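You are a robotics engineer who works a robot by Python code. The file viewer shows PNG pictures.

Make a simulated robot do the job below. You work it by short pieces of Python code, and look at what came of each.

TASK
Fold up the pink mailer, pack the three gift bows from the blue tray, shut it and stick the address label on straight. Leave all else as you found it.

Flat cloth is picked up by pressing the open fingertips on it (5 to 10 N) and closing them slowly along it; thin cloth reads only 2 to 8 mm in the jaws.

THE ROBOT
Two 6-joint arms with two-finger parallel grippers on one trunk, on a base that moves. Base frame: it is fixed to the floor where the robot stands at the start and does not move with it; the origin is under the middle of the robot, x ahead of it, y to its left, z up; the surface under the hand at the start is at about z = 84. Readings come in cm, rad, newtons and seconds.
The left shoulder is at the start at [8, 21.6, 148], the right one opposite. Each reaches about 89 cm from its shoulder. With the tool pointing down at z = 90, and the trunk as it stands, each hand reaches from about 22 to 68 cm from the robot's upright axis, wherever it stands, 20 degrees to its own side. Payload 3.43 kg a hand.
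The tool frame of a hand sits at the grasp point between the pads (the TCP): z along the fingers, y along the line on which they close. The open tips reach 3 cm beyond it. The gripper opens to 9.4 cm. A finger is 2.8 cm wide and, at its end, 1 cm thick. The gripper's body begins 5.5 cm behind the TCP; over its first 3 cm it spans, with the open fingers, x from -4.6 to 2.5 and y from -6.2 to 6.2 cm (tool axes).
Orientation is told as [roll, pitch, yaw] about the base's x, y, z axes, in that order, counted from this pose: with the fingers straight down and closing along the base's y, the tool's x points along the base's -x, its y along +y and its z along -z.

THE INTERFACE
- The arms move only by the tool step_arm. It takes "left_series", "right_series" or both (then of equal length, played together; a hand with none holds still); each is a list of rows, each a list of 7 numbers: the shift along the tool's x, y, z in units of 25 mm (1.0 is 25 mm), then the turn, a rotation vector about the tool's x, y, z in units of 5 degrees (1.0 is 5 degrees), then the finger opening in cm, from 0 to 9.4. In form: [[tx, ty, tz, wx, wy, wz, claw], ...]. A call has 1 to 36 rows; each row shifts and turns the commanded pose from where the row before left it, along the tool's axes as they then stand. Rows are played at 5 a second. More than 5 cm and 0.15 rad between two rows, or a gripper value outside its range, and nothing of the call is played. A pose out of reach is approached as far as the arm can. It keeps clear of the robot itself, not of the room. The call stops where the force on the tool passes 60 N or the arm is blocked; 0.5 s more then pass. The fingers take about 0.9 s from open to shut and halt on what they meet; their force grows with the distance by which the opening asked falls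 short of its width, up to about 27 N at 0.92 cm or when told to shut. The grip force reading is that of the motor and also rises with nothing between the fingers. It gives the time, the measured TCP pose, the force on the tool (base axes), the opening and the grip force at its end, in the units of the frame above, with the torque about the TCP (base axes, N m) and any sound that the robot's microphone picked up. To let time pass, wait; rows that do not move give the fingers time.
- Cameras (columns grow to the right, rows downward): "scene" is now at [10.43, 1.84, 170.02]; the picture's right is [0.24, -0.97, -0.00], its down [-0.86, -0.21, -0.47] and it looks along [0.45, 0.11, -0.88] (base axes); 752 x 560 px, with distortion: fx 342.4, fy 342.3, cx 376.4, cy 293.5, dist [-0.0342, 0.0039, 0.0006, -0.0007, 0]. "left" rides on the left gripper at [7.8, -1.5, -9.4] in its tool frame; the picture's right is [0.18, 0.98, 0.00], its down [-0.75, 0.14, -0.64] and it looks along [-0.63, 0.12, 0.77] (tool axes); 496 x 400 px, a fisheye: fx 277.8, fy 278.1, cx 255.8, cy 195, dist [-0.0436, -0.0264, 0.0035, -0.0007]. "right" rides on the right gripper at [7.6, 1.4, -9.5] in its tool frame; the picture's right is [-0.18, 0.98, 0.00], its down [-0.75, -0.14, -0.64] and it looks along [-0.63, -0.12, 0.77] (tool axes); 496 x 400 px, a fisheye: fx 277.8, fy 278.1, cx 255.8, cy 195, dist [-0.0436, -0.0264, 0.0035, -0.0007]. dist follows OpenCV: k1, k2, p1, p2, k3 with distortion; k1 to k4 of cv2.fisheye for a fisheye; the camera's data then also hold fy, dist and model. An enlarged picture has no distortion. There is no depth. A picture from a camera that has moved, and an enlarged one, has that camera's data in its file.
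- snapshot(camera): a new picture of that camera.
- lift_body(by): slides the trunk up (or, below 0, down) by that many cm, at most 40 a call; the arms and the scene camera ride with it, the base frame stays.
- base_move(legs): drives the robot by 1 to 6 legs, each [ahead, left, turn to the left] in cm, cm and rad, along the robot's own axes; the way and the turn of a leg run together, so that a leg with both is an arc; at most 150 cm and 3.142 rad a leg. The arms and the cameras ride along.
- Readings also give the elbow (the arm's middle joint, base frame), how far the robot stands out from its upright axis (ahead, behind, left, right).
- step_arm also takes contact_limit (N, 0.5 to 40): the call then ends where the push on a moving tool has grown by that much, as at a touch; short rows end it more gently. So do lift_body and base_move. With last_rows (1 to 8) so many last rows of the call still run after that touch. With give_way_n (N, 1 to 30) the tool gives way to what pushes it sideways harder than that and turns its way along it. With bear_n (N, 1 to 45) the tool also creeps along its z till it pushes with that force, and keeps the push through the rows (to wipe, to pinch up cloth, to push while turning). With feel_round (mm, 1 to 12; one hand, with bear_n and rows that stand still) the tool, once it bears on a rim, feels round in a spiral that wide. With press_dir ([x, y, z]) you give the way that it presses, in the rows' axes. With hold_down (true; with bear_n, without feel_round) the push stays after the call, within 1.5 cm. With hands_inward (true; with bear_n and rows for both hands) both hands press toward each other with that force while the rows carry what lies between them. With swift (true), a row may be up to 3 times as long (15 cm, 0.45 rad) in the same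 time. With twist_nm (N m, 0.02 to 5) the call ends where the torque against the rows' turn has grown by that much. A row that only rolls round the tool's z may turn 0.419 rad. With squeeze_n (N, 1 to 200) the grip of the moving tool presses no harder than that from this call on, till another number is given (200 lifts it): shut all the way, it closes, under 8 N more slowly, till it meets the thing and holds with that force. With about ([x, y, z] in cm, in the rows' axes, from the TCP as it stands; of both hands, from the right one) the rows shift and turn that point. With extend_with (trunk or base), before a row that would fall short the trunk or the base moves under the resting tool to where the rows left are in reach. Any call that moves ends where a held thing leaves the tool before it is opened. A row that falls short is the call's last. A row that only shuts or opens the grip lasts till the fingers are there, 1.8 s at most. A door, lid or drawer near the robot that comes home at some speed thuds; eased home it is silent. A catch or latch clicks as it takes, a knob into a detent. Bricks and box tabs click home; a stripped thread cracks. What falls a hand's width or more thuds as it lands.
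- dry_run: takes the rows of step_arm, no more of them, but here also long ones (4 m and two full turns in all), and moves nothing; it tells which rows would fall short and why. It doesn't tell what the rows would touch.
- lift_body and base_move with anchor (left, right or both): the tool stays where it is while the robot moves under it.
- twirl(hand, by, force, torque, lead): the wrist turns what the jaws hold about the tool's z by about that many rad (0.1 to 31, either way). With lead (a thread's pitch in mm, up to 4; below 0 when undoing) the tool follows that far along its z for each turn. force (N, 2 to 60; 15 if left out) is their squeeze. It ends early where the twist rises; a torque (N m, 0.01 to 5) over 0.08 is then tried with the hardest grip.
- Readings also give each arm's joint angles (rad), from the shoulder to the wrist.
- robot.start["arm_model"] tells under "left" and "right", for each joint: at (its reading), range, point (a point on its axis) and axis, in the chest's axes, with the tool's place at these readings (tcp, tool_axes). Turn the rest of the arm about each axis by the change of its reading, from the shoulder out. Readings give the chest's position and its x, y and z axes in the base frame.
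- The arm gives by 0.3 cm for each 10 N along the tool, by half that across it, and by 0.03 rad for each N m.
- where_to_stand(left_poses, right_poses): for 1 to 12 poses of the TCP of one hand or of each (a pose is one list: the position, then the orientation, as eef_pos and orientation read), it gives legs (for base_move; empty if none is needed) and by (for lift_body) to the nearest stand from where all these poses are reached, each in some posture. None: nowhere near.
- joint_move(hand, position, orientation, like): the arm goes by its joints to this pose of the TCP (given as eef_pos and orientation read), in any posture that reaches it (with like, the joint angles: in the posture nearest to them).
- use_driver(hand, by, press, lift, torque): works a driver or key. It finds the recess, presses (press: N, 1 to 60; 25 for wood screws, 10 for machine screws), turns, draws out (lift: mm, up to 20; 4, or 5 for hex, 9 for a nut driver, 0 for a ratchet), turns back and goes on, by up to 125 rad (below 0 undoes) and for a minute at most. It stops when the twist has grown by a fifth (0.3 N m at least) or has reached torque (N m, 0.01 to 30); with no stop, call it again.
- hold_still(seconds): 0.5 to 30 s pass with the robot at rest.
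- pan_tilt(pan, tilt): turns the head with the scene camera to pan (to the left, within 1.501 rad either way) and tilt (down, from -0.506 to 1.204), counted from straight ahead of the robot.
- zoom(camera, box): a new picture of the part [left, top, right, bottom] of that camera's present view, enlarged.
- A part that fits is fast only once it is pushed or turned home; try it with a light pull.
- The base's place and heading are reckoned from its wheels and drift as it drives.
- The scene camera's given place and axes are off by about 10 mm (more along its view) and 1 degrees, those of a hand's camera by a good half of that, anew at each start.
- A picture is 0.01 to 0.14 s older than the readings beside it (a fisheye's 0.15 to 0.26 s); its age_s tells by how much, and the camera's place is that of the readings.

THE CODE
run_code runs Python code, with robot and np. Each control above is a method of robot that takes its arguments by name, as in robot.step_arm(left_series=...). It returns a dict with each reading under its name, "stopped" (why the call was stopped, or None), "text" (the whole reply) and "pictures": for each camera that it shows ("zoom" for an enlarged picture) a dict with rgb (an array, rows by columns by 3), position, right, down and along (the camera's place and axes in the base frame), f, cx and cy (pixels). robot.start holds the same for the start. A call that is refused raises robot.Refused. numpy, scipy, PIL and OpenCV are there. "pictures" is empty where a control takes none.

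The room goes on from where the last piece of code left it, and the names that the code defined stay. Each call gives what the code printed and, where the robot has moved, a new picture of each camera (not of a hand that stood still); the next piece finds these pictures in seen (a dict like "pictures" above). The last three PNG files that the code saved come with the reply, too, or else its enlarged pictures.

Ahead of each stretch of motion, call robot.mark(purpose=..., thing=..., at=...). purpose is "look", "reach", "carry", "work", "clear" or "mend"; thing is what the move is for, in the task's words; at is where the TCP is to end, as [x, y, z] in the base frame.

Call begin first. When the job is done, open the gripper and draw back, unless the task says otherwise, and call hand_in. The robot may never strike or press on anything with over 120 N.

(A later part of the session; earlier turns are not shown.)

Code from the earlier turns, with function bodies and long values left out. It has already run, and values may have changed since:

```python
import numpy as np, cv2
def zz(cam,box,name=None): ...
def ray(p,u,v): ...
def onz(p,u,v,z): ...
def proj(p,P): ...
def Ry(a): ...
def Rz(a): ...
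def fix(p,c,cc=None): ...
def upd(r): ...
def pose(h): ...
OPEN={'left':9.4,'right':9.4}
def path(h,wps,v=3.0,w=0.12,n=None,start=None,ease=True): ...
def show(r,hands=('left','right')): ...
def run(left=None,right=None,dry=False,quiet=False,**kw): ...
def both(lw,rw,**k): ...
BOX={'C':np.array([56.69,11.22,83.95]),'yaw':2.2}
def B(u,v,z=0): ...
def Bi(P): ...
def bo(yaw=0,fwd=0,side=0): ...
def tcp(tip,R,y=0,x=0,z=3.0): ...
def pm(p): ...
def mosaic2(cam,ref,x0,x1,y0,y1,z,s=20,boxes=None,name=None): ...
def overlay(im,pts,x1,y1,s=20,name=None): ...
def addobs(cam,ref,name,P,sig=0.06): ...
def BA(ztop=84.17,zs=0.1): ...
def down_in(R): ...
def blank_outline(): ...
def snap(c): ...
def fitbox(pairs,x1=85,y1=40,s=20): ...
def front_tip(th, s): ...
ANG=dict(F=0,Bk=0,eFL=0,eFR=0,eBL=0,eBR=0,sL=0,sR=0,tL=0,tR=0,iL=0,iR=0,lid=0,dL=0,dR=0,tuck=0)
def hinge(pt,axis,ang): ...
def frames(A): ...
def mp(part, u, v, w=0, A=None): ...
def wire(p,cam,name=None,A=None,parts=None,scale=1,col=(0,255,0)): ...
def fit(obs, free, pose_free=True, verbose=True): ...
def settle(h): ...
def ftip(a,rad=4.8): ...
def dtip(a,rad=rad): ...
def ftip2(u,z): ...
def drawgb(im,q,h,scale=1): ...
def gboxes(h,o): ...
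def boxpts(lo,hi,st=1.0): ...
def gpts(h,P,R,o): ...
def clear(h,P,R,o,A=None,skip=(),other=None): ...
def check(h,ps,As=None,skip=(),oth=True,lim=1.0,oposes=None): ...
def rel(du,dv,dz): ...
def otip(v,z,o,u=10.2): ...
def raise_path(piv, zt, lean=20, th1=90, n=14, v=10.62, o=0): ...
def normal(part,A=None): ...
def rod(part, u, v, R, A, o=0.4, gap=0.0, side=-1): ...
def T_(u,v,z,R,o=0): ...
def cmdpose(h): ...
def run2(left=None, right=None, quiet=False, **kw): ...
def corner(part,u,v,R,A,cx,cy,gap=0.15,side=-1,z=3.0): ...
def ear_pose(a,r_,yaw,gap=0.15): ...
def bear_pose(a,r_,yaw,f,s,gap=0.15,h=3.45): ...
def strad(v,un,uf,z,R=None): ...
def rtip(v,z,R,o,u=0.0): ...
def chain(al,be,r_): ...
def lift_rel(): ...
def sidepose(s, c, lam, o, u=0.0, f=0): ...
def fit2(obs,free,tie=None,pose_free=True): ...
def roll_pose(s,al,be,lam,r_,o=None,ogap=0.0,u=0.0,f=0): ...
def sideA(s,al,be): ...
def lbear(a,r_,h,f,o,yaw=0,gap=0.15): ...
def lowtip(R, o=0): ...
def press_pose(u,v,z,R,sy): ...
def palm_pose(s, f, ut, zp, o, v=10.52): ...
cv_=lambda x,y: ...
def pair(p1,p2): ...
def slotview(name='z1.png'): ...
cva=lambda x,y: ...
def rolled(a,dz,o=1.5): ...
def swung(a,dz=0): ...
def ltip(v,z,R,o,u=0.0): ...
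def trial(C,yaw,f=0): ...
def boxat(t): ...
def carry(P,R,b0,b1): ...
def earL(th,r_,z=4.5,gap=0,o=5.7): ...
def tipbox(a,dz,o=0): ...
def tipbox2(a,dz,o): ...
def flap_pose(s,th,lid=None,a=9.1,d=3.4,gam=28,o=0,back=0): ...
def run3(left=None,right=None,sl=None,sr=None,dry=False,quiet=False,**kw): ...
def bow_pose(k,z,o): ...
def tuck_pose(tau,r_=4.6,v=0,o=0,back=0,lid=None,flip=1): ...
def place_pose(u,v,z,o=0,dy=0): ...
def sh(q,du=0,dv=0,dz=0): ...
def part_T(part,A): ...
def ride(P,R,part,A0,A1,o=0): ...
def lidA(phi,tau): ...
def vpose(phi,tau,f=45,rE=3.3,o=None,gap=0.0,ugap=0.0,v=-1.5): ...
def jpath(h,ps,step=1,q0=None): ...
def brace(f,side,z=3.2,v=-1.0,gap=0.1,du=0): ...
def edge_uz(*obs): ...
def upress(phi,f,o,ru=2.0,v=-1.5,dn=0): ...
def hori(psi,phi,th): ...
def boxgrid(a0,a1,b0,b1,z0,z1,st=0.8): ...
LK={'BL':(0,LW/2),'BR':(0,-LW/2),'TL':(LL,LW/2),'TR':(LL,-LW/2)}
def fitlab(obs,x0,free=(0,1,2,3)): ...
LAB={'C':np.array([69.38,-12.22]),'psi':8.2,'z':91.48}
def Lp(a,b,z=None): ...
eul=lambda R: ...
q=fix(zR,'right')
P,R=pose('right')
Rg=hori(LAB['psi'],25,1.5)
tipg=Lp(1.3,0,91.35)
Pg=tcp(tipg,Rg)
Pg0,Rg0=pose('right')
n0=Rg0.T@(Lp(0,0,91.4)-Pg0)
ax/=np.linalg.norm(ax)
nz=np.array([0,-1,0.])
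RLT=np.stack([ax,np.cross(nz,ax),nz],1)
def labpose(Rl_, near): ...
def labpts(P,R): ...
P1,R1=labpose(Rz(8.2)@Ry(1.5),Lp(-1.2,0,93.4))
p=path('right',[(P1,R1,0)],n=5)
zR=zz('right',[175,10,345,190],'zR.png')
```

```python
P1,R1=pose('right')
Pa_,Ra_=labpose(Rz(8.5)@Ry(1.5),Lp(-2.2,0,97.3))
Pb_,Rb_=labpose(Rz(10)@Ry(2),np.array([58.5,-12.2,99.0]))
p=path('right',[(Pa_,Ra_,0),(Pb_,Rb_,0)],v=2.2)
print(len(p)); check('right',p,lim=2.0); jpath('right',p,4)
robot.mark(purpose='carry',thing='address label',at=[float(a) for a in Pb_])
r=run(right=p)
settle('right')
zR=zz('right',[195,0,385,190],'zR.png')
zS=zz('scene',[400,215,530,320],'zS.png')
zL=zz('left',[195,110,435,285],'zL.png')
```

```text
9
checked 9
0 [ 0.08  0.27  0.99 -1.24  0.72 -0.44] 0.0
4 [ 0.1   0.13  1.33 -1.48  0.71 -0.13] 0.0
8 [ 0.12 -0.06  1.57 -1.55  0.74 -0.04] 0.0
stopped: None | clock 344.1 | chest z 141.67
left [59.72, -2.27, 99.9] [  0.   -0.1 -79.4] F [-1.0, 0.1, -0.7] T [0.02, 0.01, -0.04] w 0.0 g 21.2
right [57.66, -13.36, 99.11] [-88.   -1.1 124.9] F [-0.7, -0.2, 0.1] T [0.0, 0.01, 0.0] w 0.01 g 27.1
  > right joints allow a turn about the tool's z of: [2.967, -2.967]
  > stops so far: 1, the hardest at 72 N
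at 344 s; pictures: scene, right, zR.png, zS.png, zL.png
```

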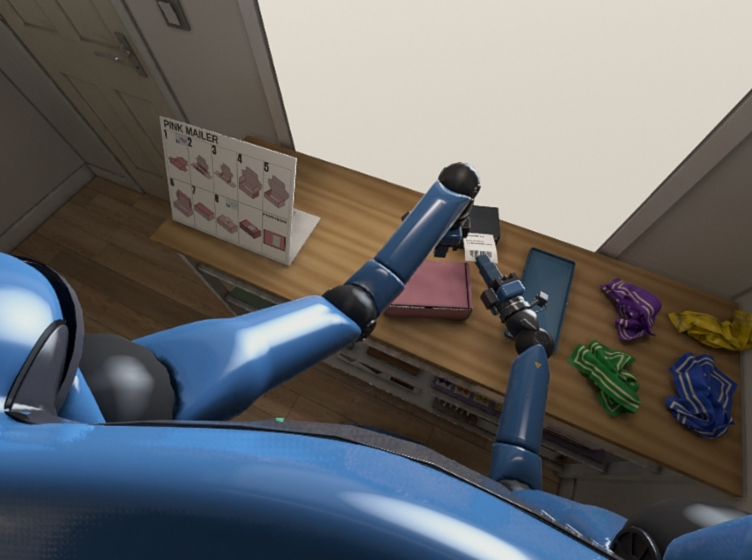

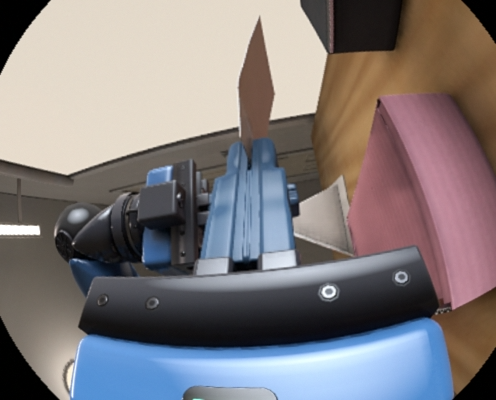

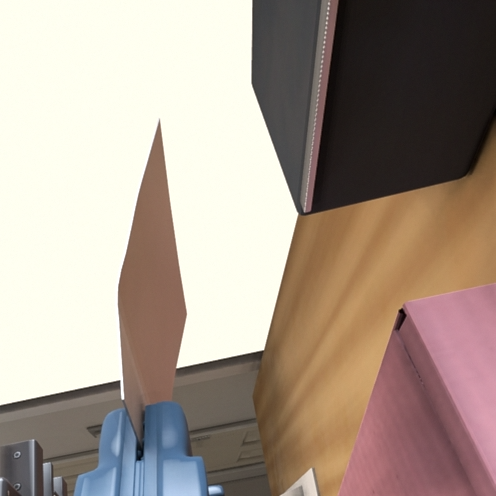

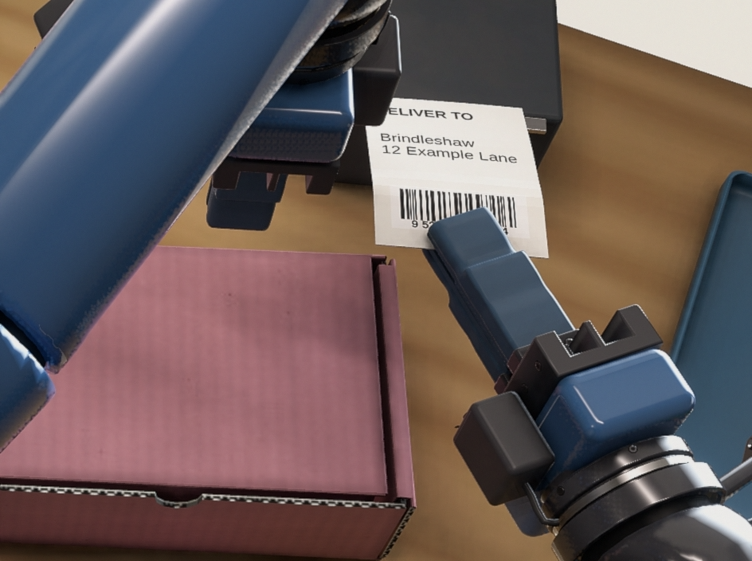

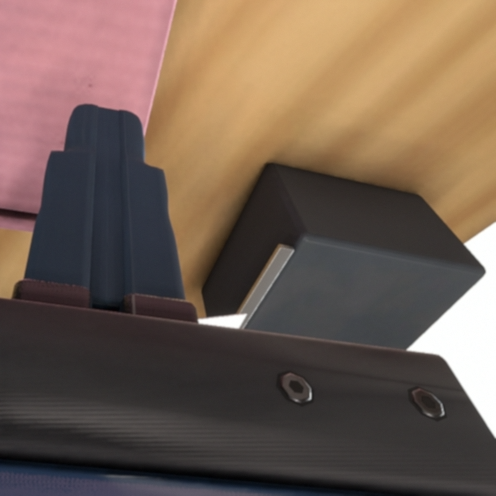

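```python
P,R=pose('right')
def inlab(W,P=P,R=R): return RLT.T@(R.T@(W-P)-n0)
def tri2(*obs):
    A=np.zeros((3,3)); b=np.zeros(3); rs=[]
    for p,c,u,v in obs:
        o,d=ray(fix(p,c),u,v); M=np.eye(3)-np.outer(d,d); A+=M; b+=M@o; rs.append((o,d))
    X=np.linalg.solve(A,b); return X,[round(float(np.linalg.norm(np.cross(X-o,d))),2) for o,d in rs]
for k,o in {'TR':[(zR,'right',159.5,119),(zS,'scene',522,107)],'TL':[(zR,'right',186.5,314),(zL,'left',247,314)],'BR':[(zR,'right',123,400),(zS,'scene',549,258)],'kR':[(zR,'right',119,288),(zS,'scene',539,178)]}.items():
    X,e=tri2(*o); print(k,X.round(2),e,inlab(X).round(2))
zS2=zz('scene',[455,225,510,270],'zS2.png')
zR2=zz('right',[215,5,305,155],'zR2.png')
```

```text
TR [ 68.98 -14.22  97.17] [0.11, 0.11] [10.08 -3.76 -1.55]
TL [67.6  -6.89 97.21] [0.09, 0.09] [ 9.94  3.7  -1.53]
BR [ 59.35 -15.88  99.13] [0.1, 0.1] [ 0.24 -3.79  0.03]
kR [ 63.27 -14.83  99.15] [0.34, 0.34] [ 4.28 -3.4   0.21]
at 344 s; pictures: zS2.png, zR2.png
```

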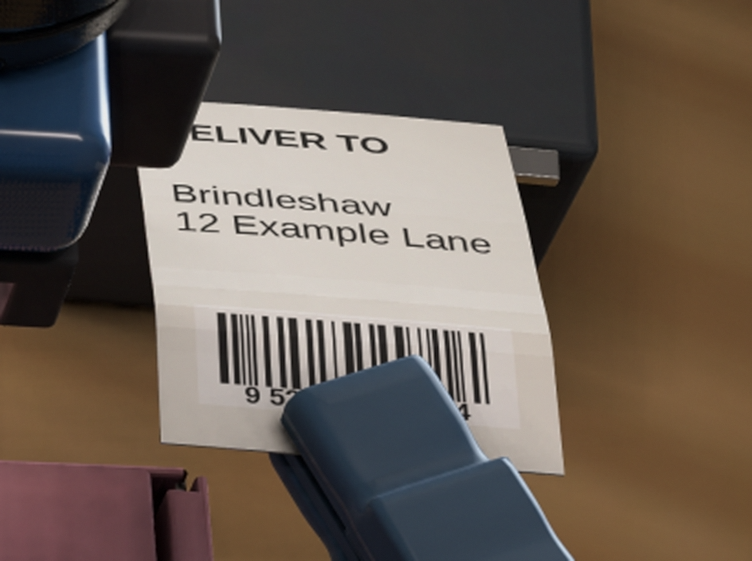

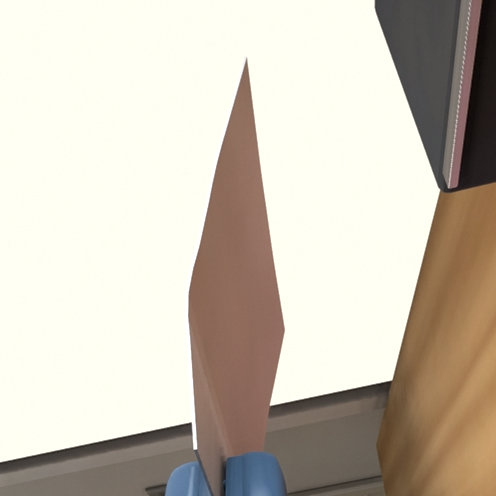

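```python
zS3=zz('scene',[385,250,485,325],'zS3.png')
zL3=zz('left',[90,0,320,200],'zL3.png')
zR3=zz('right',[330,70,496,330],'zR3.png')
```

```text
at 344 s; pictures: zS3.png, zL3.png, zR3.png
```

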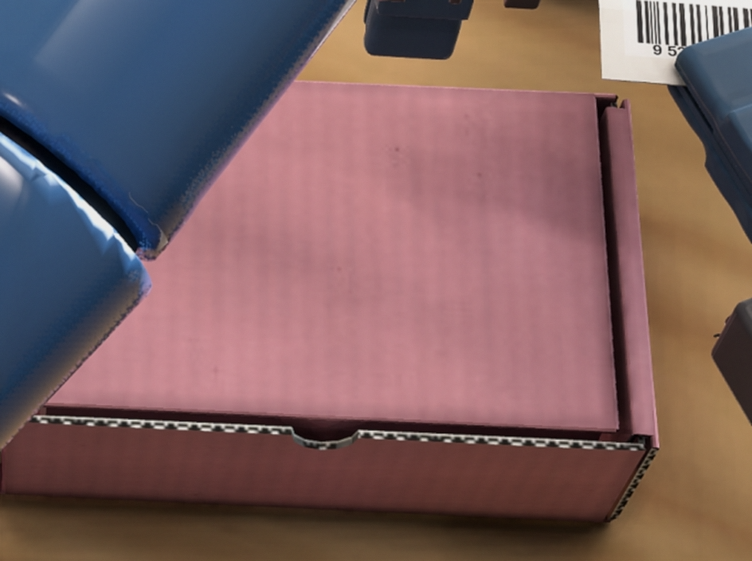

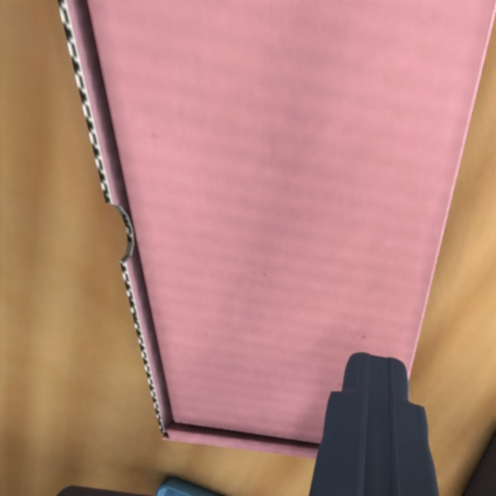

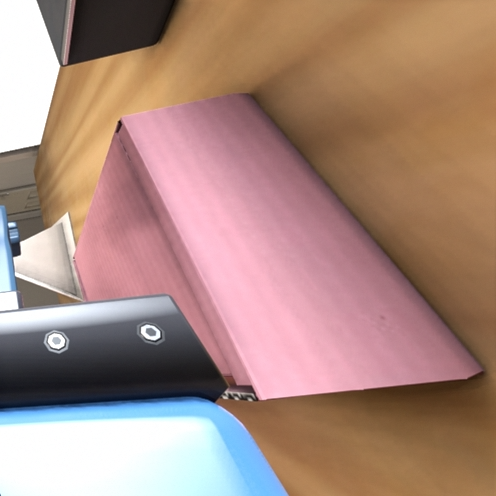

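```python
def ang(p,c,a,b,z):
    q=fix(p,c); A=onz(q,*a,z); Bb=onz(q,*b,z); d=Bb-A; return round(float((np.rad2deg(np.arctan2(d[1],d[0]))+45)%90-45),2),Bi(A).round(2),Bi(Bb).round(2)
print('S back',ang(zS3,'scene',(300,82),(597,93.5),90.55))
print('S front',ang(zS3,'scene',(48,405),(617,429),90.15))
print('S right',onz(fix(zS3,'scene'),597,93.5,90.55).round(2),onz(fix(zS3,'scene'),617,429,90.15).round(2))
print('S foot',ang(zS3,'scene',(3,493),(607,521),84.15))
print('L back',ang(zL3,'left',(495,13),(413,385),90.55))
print('L front',ang(zL3,'left',(88,0),(174,423),90.15))
print('R foot',ang(zR3,'right',(251,95),(484,373),84.15))
print('R top',ang(zR3,'right',(121,120),(258,398),90.6))
for k,o in {'lidFR':[(zS3,'scene',617,429),(zL3,'left',174,423),(zR3,'right',227,376)],'speck':[(zS3,'scene',396,149),(zL3,'left',363,336)],'speck2':[(zS3,'scene',216,370),(zL3,'left',153,135)],'speck3':[(zS3,'scene',339,269),(zL3,'left',266,274)],'notchR':[(zS3,'scene',357,434),(zL3,'left',123,262)],'notchL':[(zS3,'scene',294,430),(zL3,'left',108,204)]}.items():
    X,e=tri2(*o); print(k,Bi(X).round(2),e)
print('label near edge',ang(zS2,'scene',(161,442),(564,474),99.05),'far',ang(zS2,'scene',(203,102),(503,126),97.2))
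```

```text
S back (12.24, array([7.54, 0.8 , 6.39]), array([ 7.82, -9.69,  6.39]))
S front (12.23, array([-5.62,  9.01,  5.99]), array([-5.11, -9.89,  5.99]))
S right [63.56 -9.43 90.55] [ 50.89 -12.03  90.15]
S foot (12.03, array([-6.300e+00,  1.036e+01, -1.000e-02]), array([-5.810e+00, -1.089e+01, -1.000e-02]))
L back (13.28, array([7.45, 8.52, 6.39]), array([ 8.06, -4.91,  6.39]))
L front (11.95, array([-5.62,  6.41,  5.99]), array([ -5.26, -10.25,   5.99]))
R foot (11.57, array([ 7.14e+00, -1.09e+01, -1.00e-02]), array([-5.830e+00, -1.109e+01, -1.000e-02]))
R top (11.84, array([  7.27, -10.91,   6.44]), array([ -5.87, -11.17,   6.44]))
lidFR [-5.19 -9.89  6.33] [0.1, 0.14, 0.07]
speck [ 4.94 -2.62  6.56] [0.07, 0.07]
speck2 [-4.02  3.38  6.24] [0.08, 0.08]
speck3 [ 0.16 -0.71  6.26] [0.09, 0.09]
notchR [-6.07 -1.34  6.36] [0.12, 0.12]
notchL [-6.14  0.79  6.44] [0.07, 0.07]
label near edge (9.43, array([ 2.83, -7.74, 14.89]), array([  2.66, -15.33,  14.89])) far (9.1, array([12.42, -9.43, 13.04]), array([ 12.25, -15.5 ,  13.04]))
at 344 s; pictures: none, as the robot has not moved
```

```python
BOX['C']=B(0.55,-0.27,0); BOX['yaw']=12.1; print(BOX)
ANG.update({'lid':91.0,'Bk':89.5,'F':90})
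SH=[(0,0),(1.7,0),(3.38,0),(5,-0.35),(6.7,-0.7),(8.3,-1.12),(10.0,-1.55)]
def labcloud(P,R): return np.array([P+R@(n0+RLT@np.array([a,b,c])) for a,c in SH for b in np.linspace(-3.8,3.8,7)])
YL=12.4
w1=labpose(Rz(11.5)@Ry(2.5),B(-3.6,-9.0,12.7)); w2=labpose(Rz(YL)@Ry(3),B(-4.45,-1.97,9.9))
p=path('right',[(*w1,0),(*w2,0)],v=2.2)
print(len(p)); check('right',p,lim=1.5); jpath('right',p,4)
gl=gpts('left',*pose('left'),0)
for P,R,_ in p:
    c=labcloud(P,R); print(round(float(np.min(np.linalg.norm(c[:,None]-gl[None],axis=2))),1),round(float(c[:,2].min()-90.7),1),end=' | ')
run(right=p,dry=True)
```

```text
{'C': array([54.66555164, -1.52478961, 84.16      ]), 'yaw': 12.1}
9
checked 9
0 [ 0.12 -0.08  1.59 -1.55  0.73 -0.03] 0.0
4 [ 0.09 -0.21  1.63 -1.47  0.74 -0.16] 0.0
8 [-0.12 -0.22  1.58 -1.31  0.56 -0.31] 0.0
4.3 6.3 | 3.9 5.8 | 3.1 5.0 | 2.5 4.2 | 2.5 3.5 | 3.1 2.7 | 3.8 2.0 | 4.2 1.5 | 4.2 1.3 | every row is in reach
at 344 s; pictures: scene
```

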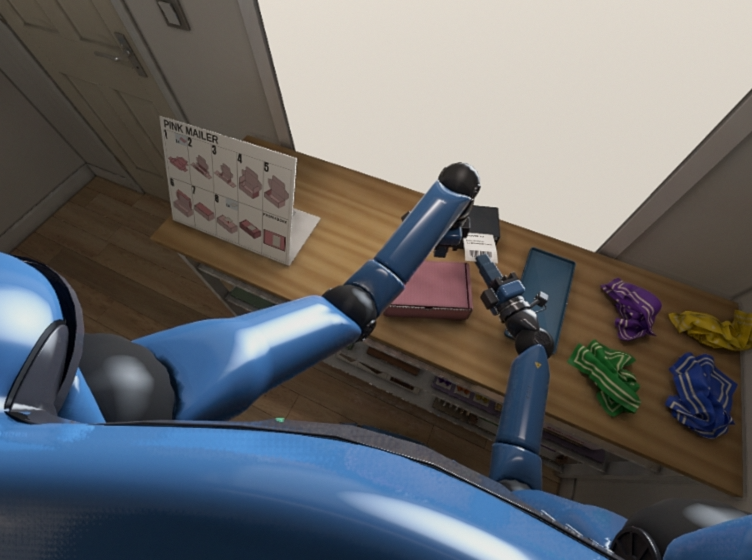

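```python
p=path('right',[(*w1,0),(*w2,0)],v=2.2,n=12)
robot.mark(purpose='carry',thing='address label',at=[float(a) for a in w2[0]])
r=run(right=p)
settle('right')
zS4=zz('scene',[385,250,485,325],'zS4.png')
zL4=zz('left',[90,0,320,200],'zL4.png')
zR4=zz('right',[195,0,385,190],'zR4.png')
```

```text
stopped: None | clock 347.0 | chest z 141.67
left [59.71, -2.27, 99.9] [  0.   -0.1 -79.4] F [-0.7, 0.0, 0.0] T [0.01, 0.03, 0.01] w 0.0 g 21.5
right [49.96, -5.52, 94.25] [-87.4  -1.5 127.9] F [-0.4, -0.8, 0.0] T [-0.01, -0.02, 0.0] w 0.01 g 26.8
  > right joints allow a turn about the tool's z of: [3.316, -2.618]
  > stops so far: 1, the hardest at 72 N
at 347 s; pictures: scene, right, zS4.png, zL4.png, zR4.png
```

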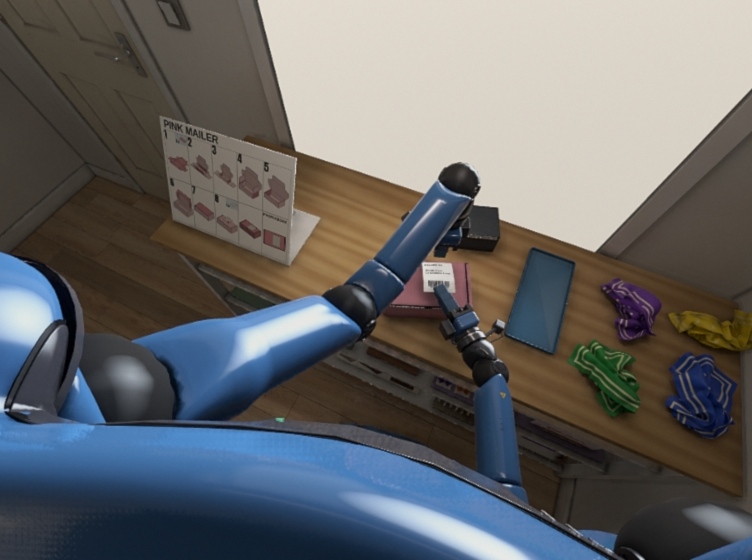

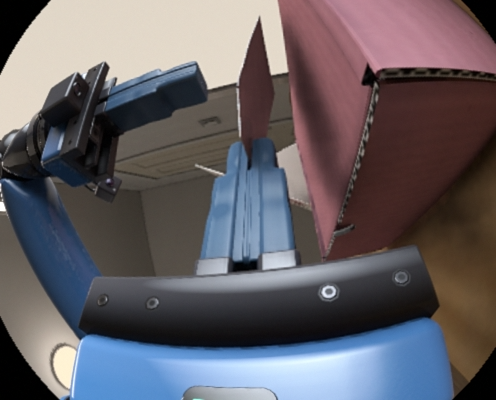

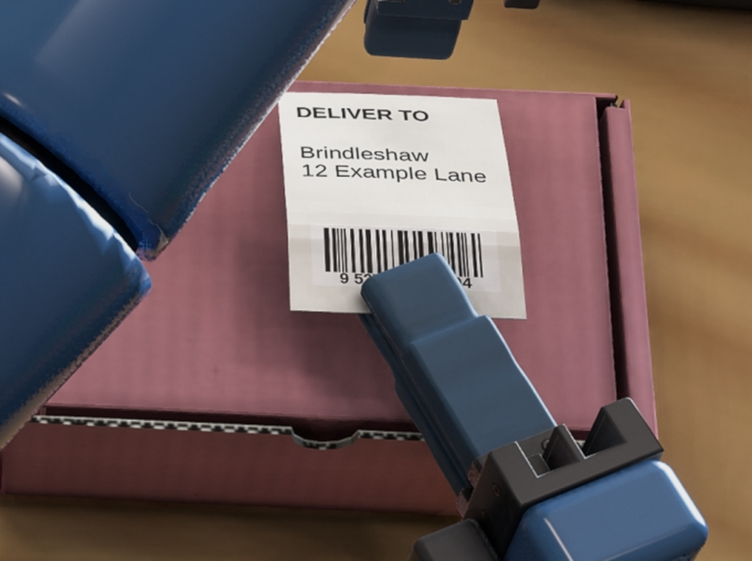

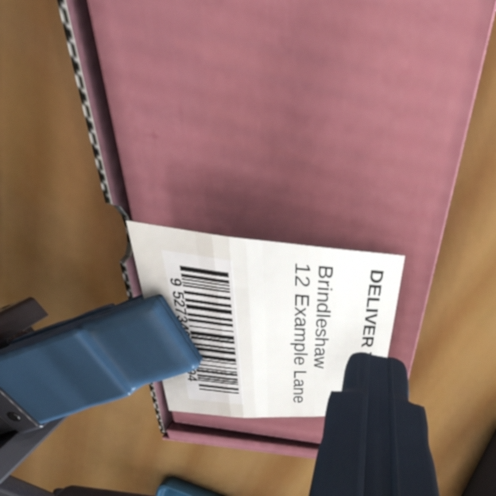

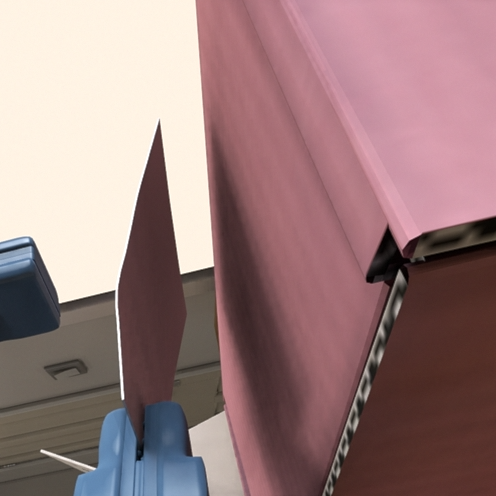

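```python
Cn={}
for k,o in {'TR':[(zR4,'right',159.5,120),(zS4,'scene',497,99.5)],'TL':[(zR4,'right',186.5,314),(zS4,'scene',277,92),(zL4,'left',405.5,255.5)],'BR':[(zR4,'right',123,400),(zS4,'scene',526,318.5),(zL4,'left',169,410.5)],'BL':[(zS4,'scene',290.5,310),(zL4,'left',126.5,221)]}.items():
    X,e=tri2(*o); Cn[k]=Bi(X); print(k,Bi(X).round(2),e)
zt=Cn['TR'][2]+84.16; zn=Cn['BR'][2]+84.16
print('scene: far',ang(zS4,'scene',(290,92.3),(497,99.5),zt),'near',ang(zS4,'scene',(290.5,310),(526,318.5),zn))
print('scene lid back',ang(zS4,'scene',(300,82),(597,93.5),90.7),'front',ang(zS4,'scene',(48,405),(617,429),90.45))
q=fix(zS4,'scene')
for a,b in(((290.5,310),(277,92)),((526,318.5),(497,99.5))):
    d=onz(q,*b,zt)-onz(q,*a,zn); print('side',np.rad2deg(np.arctan2(d[1],d[0])).round(2))
d=onz(q,597,93.5,90.7)-onz(q,617,429,90.45); print('lid side',np.rad2deg(np.arctan2(d[1],d[0])).round(2))
print('left: far',ang(zL4,'left',(405.5,255.5),(388,357),zt),'near',ang(zL4,'left',(126.5,221),(169,410.5),zn))
print('left lid back',ang(zL4,'left',(495,13),(413,385),90.7),'front',ang(zL4,'left',(88,0),(174,423),90.45))
P,R=pose('right'); print(Bi(P+R@n0).round(2), np.rad2deg(np.arctan2(*(R@RLT)[1::-1,0])).round(2))
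```

```text
TR [ 5.62 -5.66  7.79] [0.09, 0.09]
TL [5.53 1.76 7.84] [0.14, 0.14, 0.22]
BR [-4.08 -5.89  9.95] [0.18, 0.12, 0.23]
BL [-4.12  1.63 10.1 ] [0.17, 0.17]
scene: far (12.51, array([5.64, 1.43, 7.79]), array([ 5.69, -5.75,  7.79])) near (12.56, array([-4.07,  1.79,  9.95]), array([-4.01, -5.79,  9.95]))
scene lid back (12.24, array([6.9 , 0.91, 6.54]), array([ 6.93, -9.56,  6.54])) front (12.23, array([-6.1 ,  9.43,  6.29]), array([-6.05, -9.41,  6.29]))
side 12.65
side 12.35
lid side 11.41
left: far (12.96, array([5.57, 1.53, 7.79]), array([ 5.64, -2.86,  7.79])) near (12.74, array([-4.2 ,  1.42,  9.95]), array([-4.11, -6.16,  9.95]))
left lid back (13.29, array([7.08, 8.58, 6.54]), array([ 7.36, -4.75,  6.54])) front (11.96, array([-5.86,  6.79,  6.29]), array([-5.9 , -9.61,  6.29]))
[-4.33 -1.99  9.88] 12.65
at 347 s; pictures: none, as the robot has not moved
```

```python
settle('left')
P,R=pose('right'); near=Bi(P+R@n0)
Rl_=Rz(-0.4)@R@RLT
a1=labpose(Rl_,B(near[0]-0.3,near[1]+0.02,8.6)); a2=labpose(Rl_,B(near[0]+0.05,near[1]+0.02,8.45))
RL=bo(-90,0,0)
l1=T_(4.0,-2,7.6,RL); l2=T_(4.0,-2,6.55,RL)
pR=path('right',[(*a1,0)],n=5); pR+=[pR[-1]]; pR+=path('right',[(*a2,0)],n=4,start=a1)
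pL=path('left',[l1],n=6)+path('left',[l2],n=4,start=l1[:2])
check('right',pR,lim=0.6,oposes=pL)
robot.mark(purpose='carry',thing='address label',at=[float(a) for a in a2[0]])
r=run(left=pL+[pL[-1]]*2,right=pR)
print(r.get('left_mean force'),r.get('right_mean force'))
settle('right'); settle('left')
zS5=zz('scene',[385,250,485,325],'zS5.png')
zL5=zz('left',[60,20,340,230],'zL5.png')
zR5=zz('right',[195,0,385,190],'zR5.png')
```

```text
8 [(0.59, 'fin+', 'lid')]
9 [(0.57, 'fin+', 'lid'), (0.59, 'fin+', 'F')]
checked 10
stopped: None | clock 349.7 | chest z 141.67
left [58.84, -2.58, 93.62] [ -0.2   0.5 -77.9] F [0.1, 0.1, -0.2] T [-0.01, 0.01, -0.02] w 0.0 g 20.8
right [49.94, -5.55, 92.75] [-87.4  -1.4 127.5] F [-0.6, 0.6, -1.4] T [-0.02, 0.04, 0.03] w 0.01 g 27.1
  > left joints allow a turn about the tool's z of: [2.094, -3.84]
  > right joints allow a turn about the tool's z of: [3.316, -2.618]
  > stops so far: 1, the hardest at 72 N
[-0.53, -0.18, 1.15] [0.77, -0.07, -0.12]
at 350 s; pictures: scene, right, left, zS5.png, zL5.png, zR5.png
```

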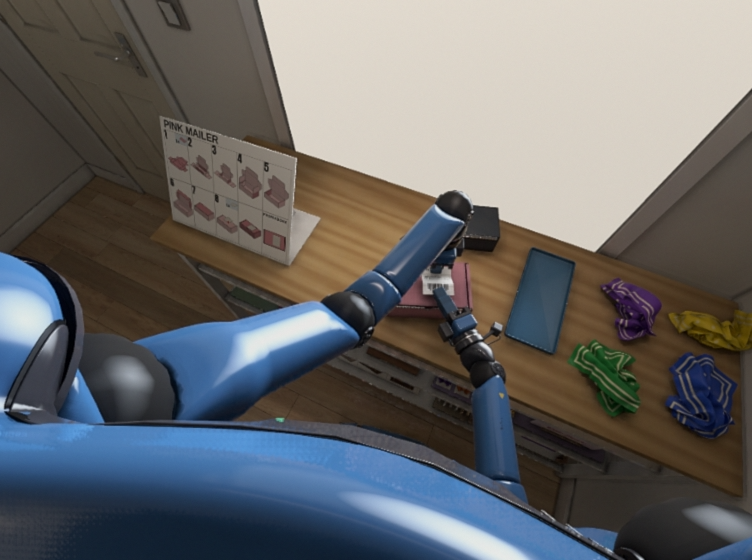

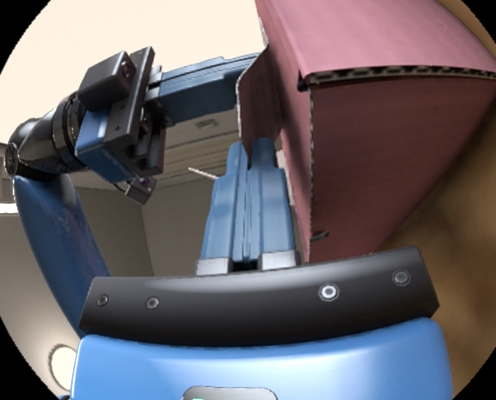

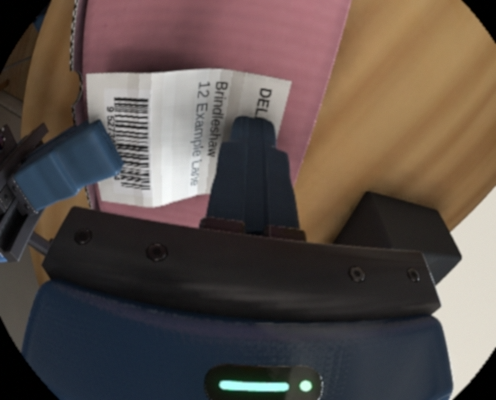

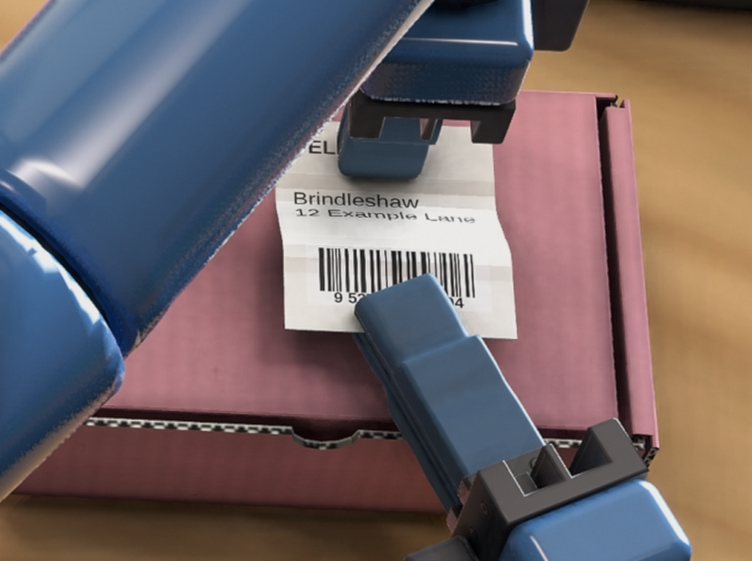

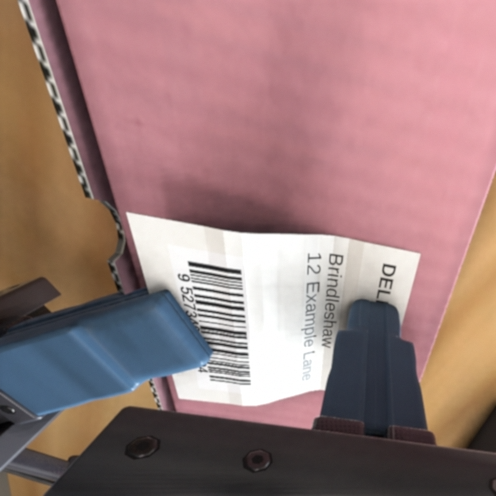

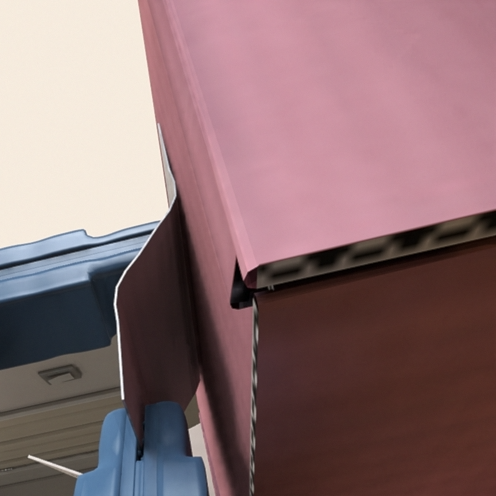

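```python
print('left far',ang(zL5,'left',(420,253),(400,325),90.68),'lid back',ang(zL5,'left',(495,172),(421,378),90.7))
print('scene far',ang(zS5,'scene',(441,126),(470,127),90.68),'near',ang(zS5,'scene',(285,329),(517,338.5),92.65))
print(Bi(tri2((zR5,'right',157,124),(zS5,'scene',492,128))[0]).round(2))
Pl,Rl=pose('left')
robot.mark(purpose='work',thing='address label',at=[float(a) for a in Pl+[0,0,-0.25]])
r=upd(robot.step_arm(left_series=[[0,0,0,0,0,0,0]]*5,bear_n=6)); show(r)
print(r.get('left_mean force'),r.get('right_mean force'))
settle('left'); print(Bi(pose('left')[0]).round(2))
zL6=zz('left',[60,20,340,230],'zL6.png')
zR6=zz('right',[195,0,385,190],'zR6.png')
```

```text
left far (11.31, array([5.31, 1.65, 6.52]), array([ 5.26, -1.44,  6.52])) lid back (11.71, array([7.03, 4.56, 6.54]), array([ 6.97, -4.07,  6.54]))
scene far (12.55, array([ 5.33, -4.  ,  6.52]), array([ 5.34, -5.02,  6.52])) near (12.26, array([-4.  ,  1.8 ,  8.49]), array([-3.98, -5.78,  8.49]))
[ 5.29 -5.65  6.36]
stopped: None | clock 350.8 | chest z 141.67
left [58.84, -2.58, 93.59] [ -0.2   0.5 -77.9] F [-2.9, 1.2, 4.4] T [-0.05, 0.01, 0.01] w 0.0 g 21.2
right [49.97, -5.53, 92.75] [-87.4  -1.4 127.6] F [2.9, -0.4, -1.7] T [-0.02, 0.05, -0.05] w 0.01 g 27.5
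  > left joints allow a turn about the tool's z of: [2.094, -3.84]
  > stops so far: 1, the hardest at 72 N
[-2.25, 0.64, 5.28] [2.53, -0.06, -1.72]
[ 4.02 -1.91  9.5 ]
at 351 s; pictures: scene, zL6.png, zR6.png
```

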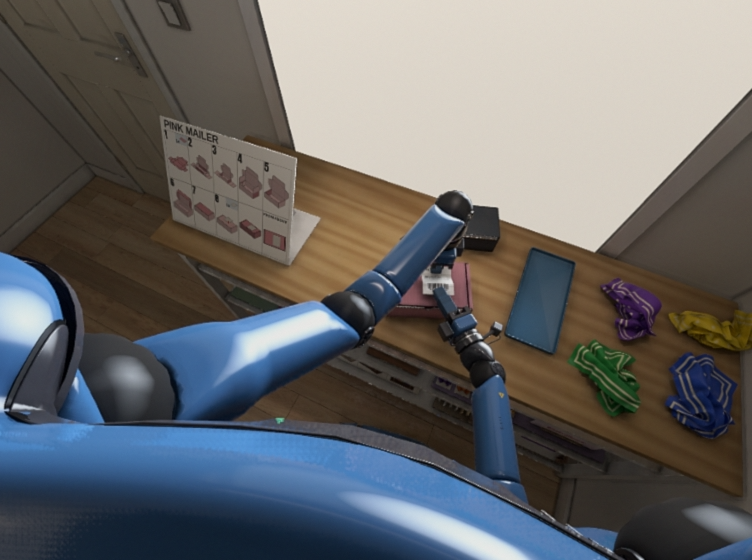

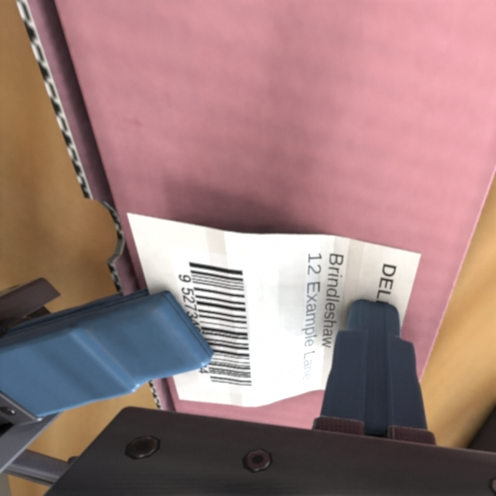

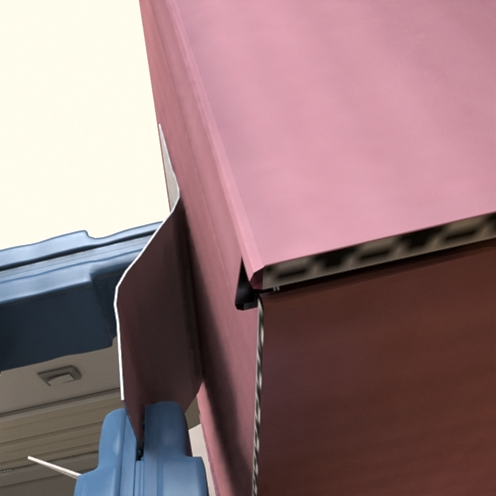

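```python
settle('right')
P,R=pose('right')
o1=(P+np.array([0,0,0.15]),R,0.8)
o2=(P-R[:,2]*6.0+np.array([0,0,0.0]),R,0.8)
p=[o1]*3; OPEN['right']=0.8
p+=path('right',[o2],n=7,start=o1[:2])
check('right',p,lim=0.5); jpath('right',p,3)
robot.mark(purpose='clear',thing='address label',at=[float(a) for a in o2[0]])
r=run(right=p)
settle('right')
zS5=zz('scene',[385,250,485,325],'zS5.png')
zL5=zz('left',[60,20,340,230],'zL5.png')
zR5=zz('right',[195,0,385,190],'zR5.png')
```

```text
0 [(0.15, 'fin+', 'lid'), (0.17, 'fin+', 'F'), (0.24, 'fin+', 'tuck')]
1 [(0.15, 'fin+', 'lid'), (0.17, 'fin+', 'F'), (0.24, 'fin+', 'tuck')]
2 [(0.15, 'fin+', 'lid'), (0.17, 'fin+', 'F'), (0.24, 'fin+', 'tuck')]
3 [(0.16, 'fin+', 'F'), (0.17, 'fin+', 'lid'), (0.23, 'fin+', 'tuck')]
4 [(0.14, 'fin+', 'F'), (0.21, 'fin+', 'lid'), (0.21, 'fin+', 'tuck')]
5 [(0.18, 'fin+', 'F')]
checked 10
0 [-0.14 -0.21  1.52 -1.22  0.56 -0.41] 0.0
3 [-0.13 -0.22  1.52 -1.23  0.56 -0.41] 0.0
6 [-0.06 -0.29  1.58 -1.26  0.63 -0.38] 0.0
9 [ 0.01 -0.34  1.62 -1.29  0.7  -0.37] 0.0
stopped: None | clock 353.7 | chest z 141.66
left [58.85, -2.6, 93.57] [ -0.1   0.4 -77.8] F [-0.9, 0.2, 3.7] T [0.01, -0.01, -0.01] w 0.0 g 21.6
right [45.13, -9.06, 92.99] [-87.4  -1.4 127.6] F [1.1, -0.1, -0.2] T [0.01, -0.01, 0.0] w 0.84 g 0.0
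  > right joints allow a turn about the tool's z of: [3.316, -2.618]
  > stops so far: 1, the hardest at 72 N
at 354 s; pictures: scene, right, zS5.png, zL5.png, zR5.png
```

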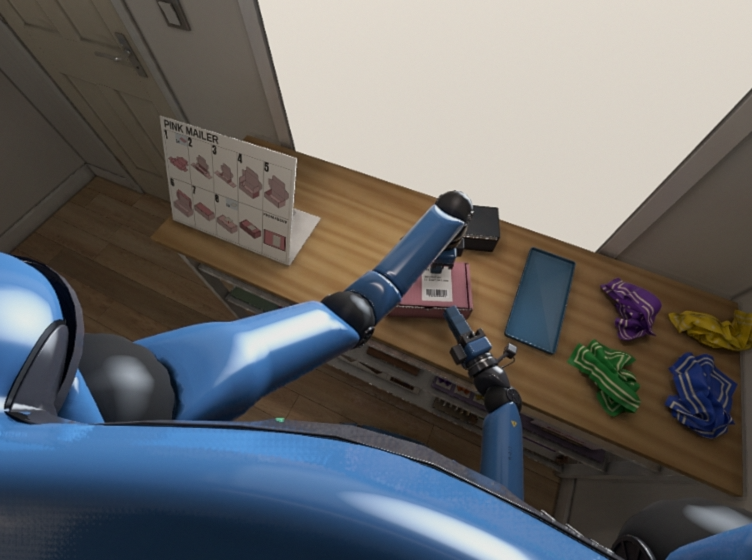

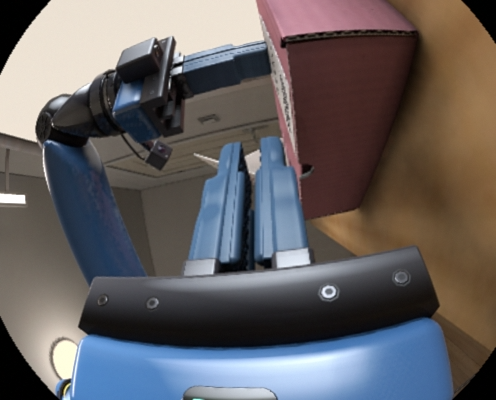

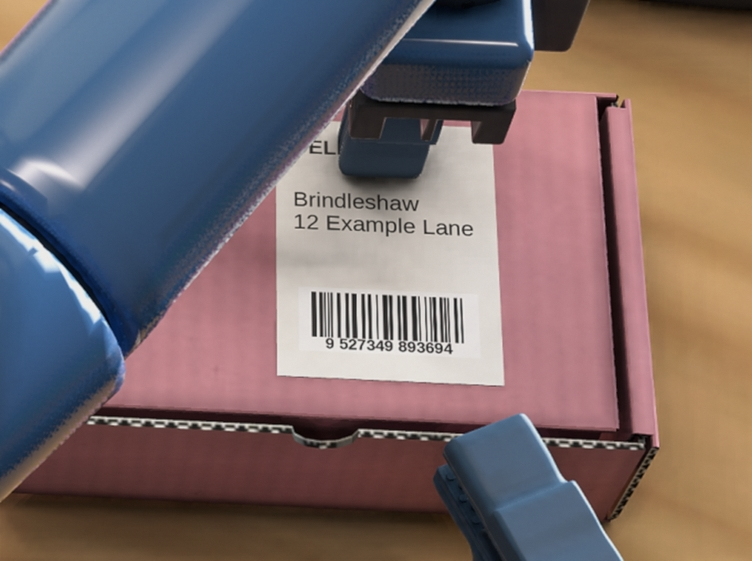

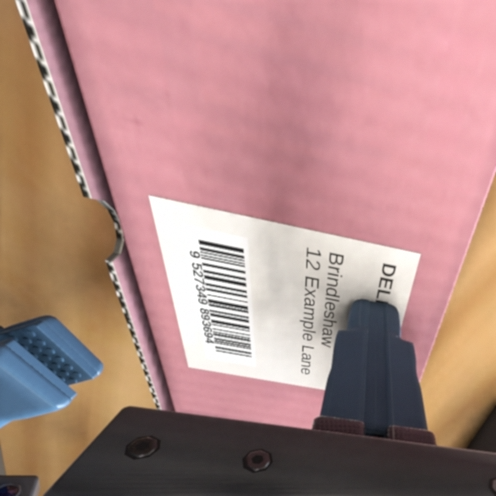

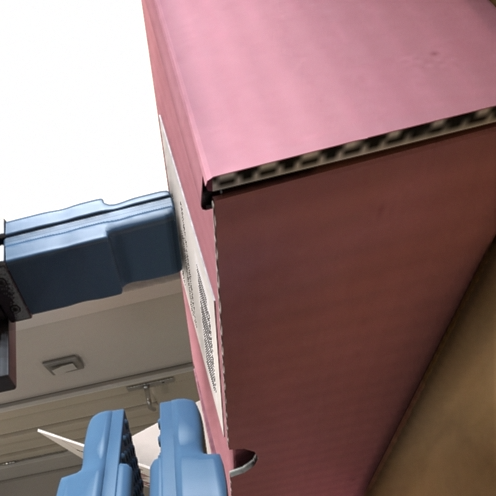

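```python
print('near edge',ang(zS5,'scene',(277.5,375.5),(504,385.5),90.5),'lid front',ang(zS5,'scene',(110,408),(617,429),90.45))
RL=bo(-90,0,0)
def dab(u,v,zc):
    settle('left'); st=cmdpose('left'); b=Bi(st[0]); z0=Bi(pose('left')[0])[2]-3
    w=[T_(b[0],b[1],z0+0.45,RL),T_(0.75*b[0]+0.25*u,0.75*b[1]+0.25*v,max(z0,6.4)+0.9,RL),T_(0.25*b[0]+0.75*u,0.25*b[1]+0.75*v,max(z0,6.4)+0.95,RL),T_(u,v,7.0,RL),T_(u,v,(7.0+2*zc)/3,RL),T_(u,v,zc,RL)]
    w+=[w[-1]]*3
    robot.mark(purpose='work',thing='address label',at=[float(a) for a in w[-1][0]])
    r=run3(left=w,sl=st,quiet=True); settle('left')
    F=r.get('left_mean force'); print(u,v,'cmd',zc,'tip',(Bi(pose('left')[0])-[0,0,3]).round(2),'F',F,r.get('stopped'),r.get('heard'))
    return r,F
r,F=dab(3.8,0.15,6.2)
if r.get('stopped') is None and F[2]<18:
    r,F=dab(0.25,0.15,6.05)
zS5=zz('scene',[385,250,485,325],'zS5.png')
zR5=zz('right',[195,0,385,190],'zR5.png')
```

```text
near edge (12.09, array([-4.67,  1.82,  6.34]), array([-4.68, -5.72,  6.34])) lid front (12.29, array([-6.13,  7.39,  6.29]), array([-6.08, -9.39,  6.29]))
3.8 0.15 cmd 6.2 tip [3.99 0.34 6.49] F [-0.98, 0.36, 6.21] None None
0.25 0.15 cmd 6.05 tip [0.19 0.04 6.43] F [-0.56, 1.05, 7.45] None None
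at 358 s; pictures: scene, left, zS5.png, zR5.png
```

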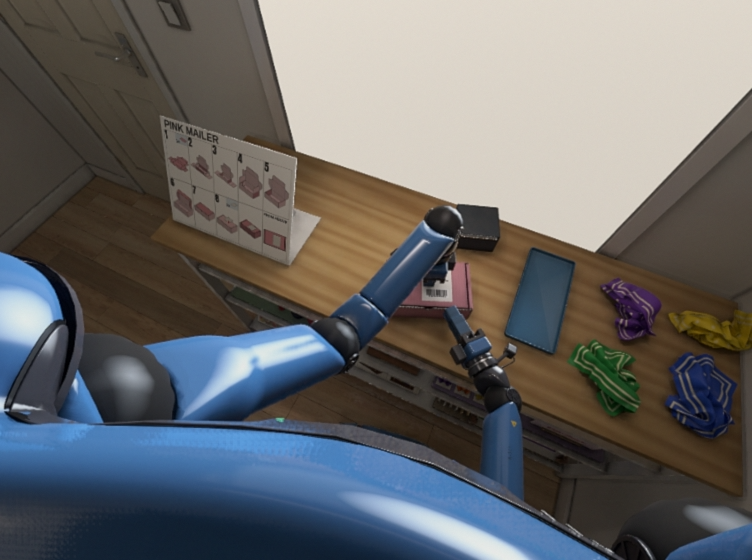

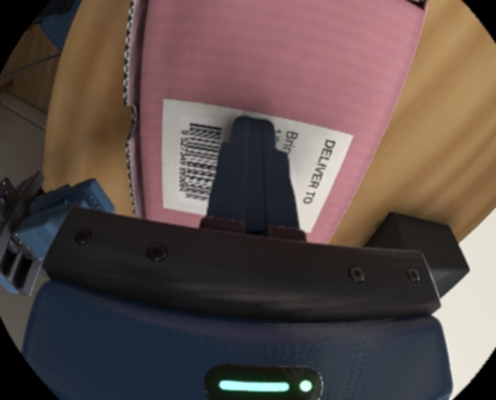

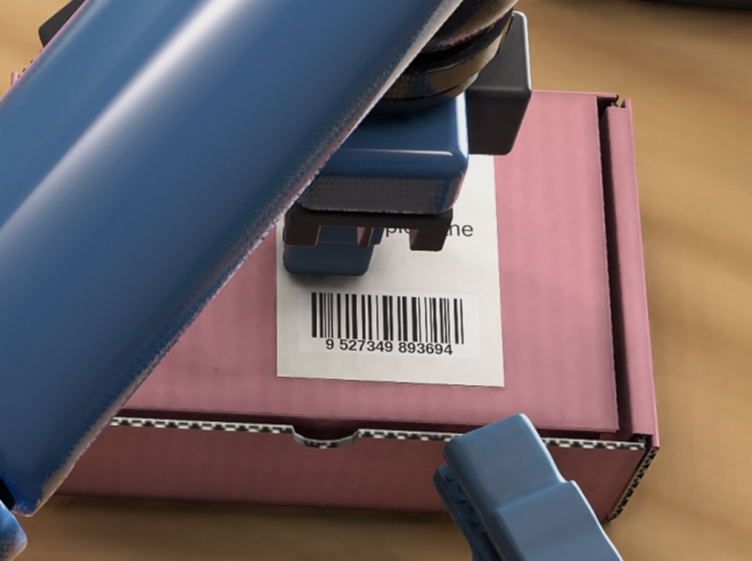

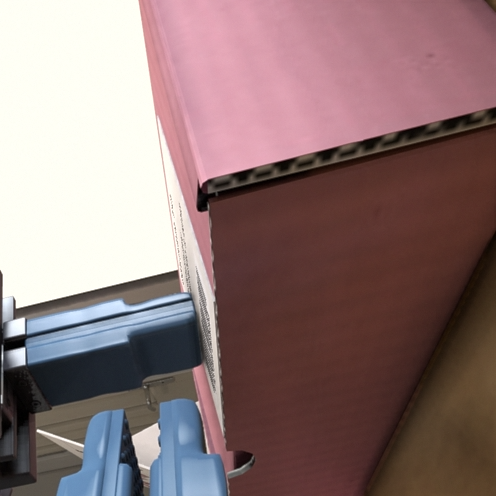

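```python
for u,v,zc in((-3.2,0.1,5.78),(-3.2,-4.0,5.76),(0.25,-4.0,5.86),(3.7,-4.0,5.94)):
    r,F=dab(u,v,zc)
    if r.get('stopped') is not None or F[2]>20 or F[2]<5: break
zS5=zz('scene',[385,250,485,325],'zS5.png')
zR5=zz('right',[195,0,385,190],'zR5.png')
```

```text
-3.2 0.1 cmd 5.78 tip [-3.29  0.12  6.26] F [-1.47, 2.07, 13.16] None None
-3.2 -4.0 cmd 5.76 tip [-3.13 -3.84  6.37] F [-0.12, 2.66, 14.76] None None
0.25 -4.0 cmd 5.86 tip [ 0.39 -3.92  6.31] F [-1.61, 1.11, 16.2] None None
3.7 -4.0 cmd 5.94 tip [ 3.61 -4.14  6.54] F [-0.05, 0.62, 13.67] None None
at 365 s; pictures: scene, left, zS5.png, zR5.png
```

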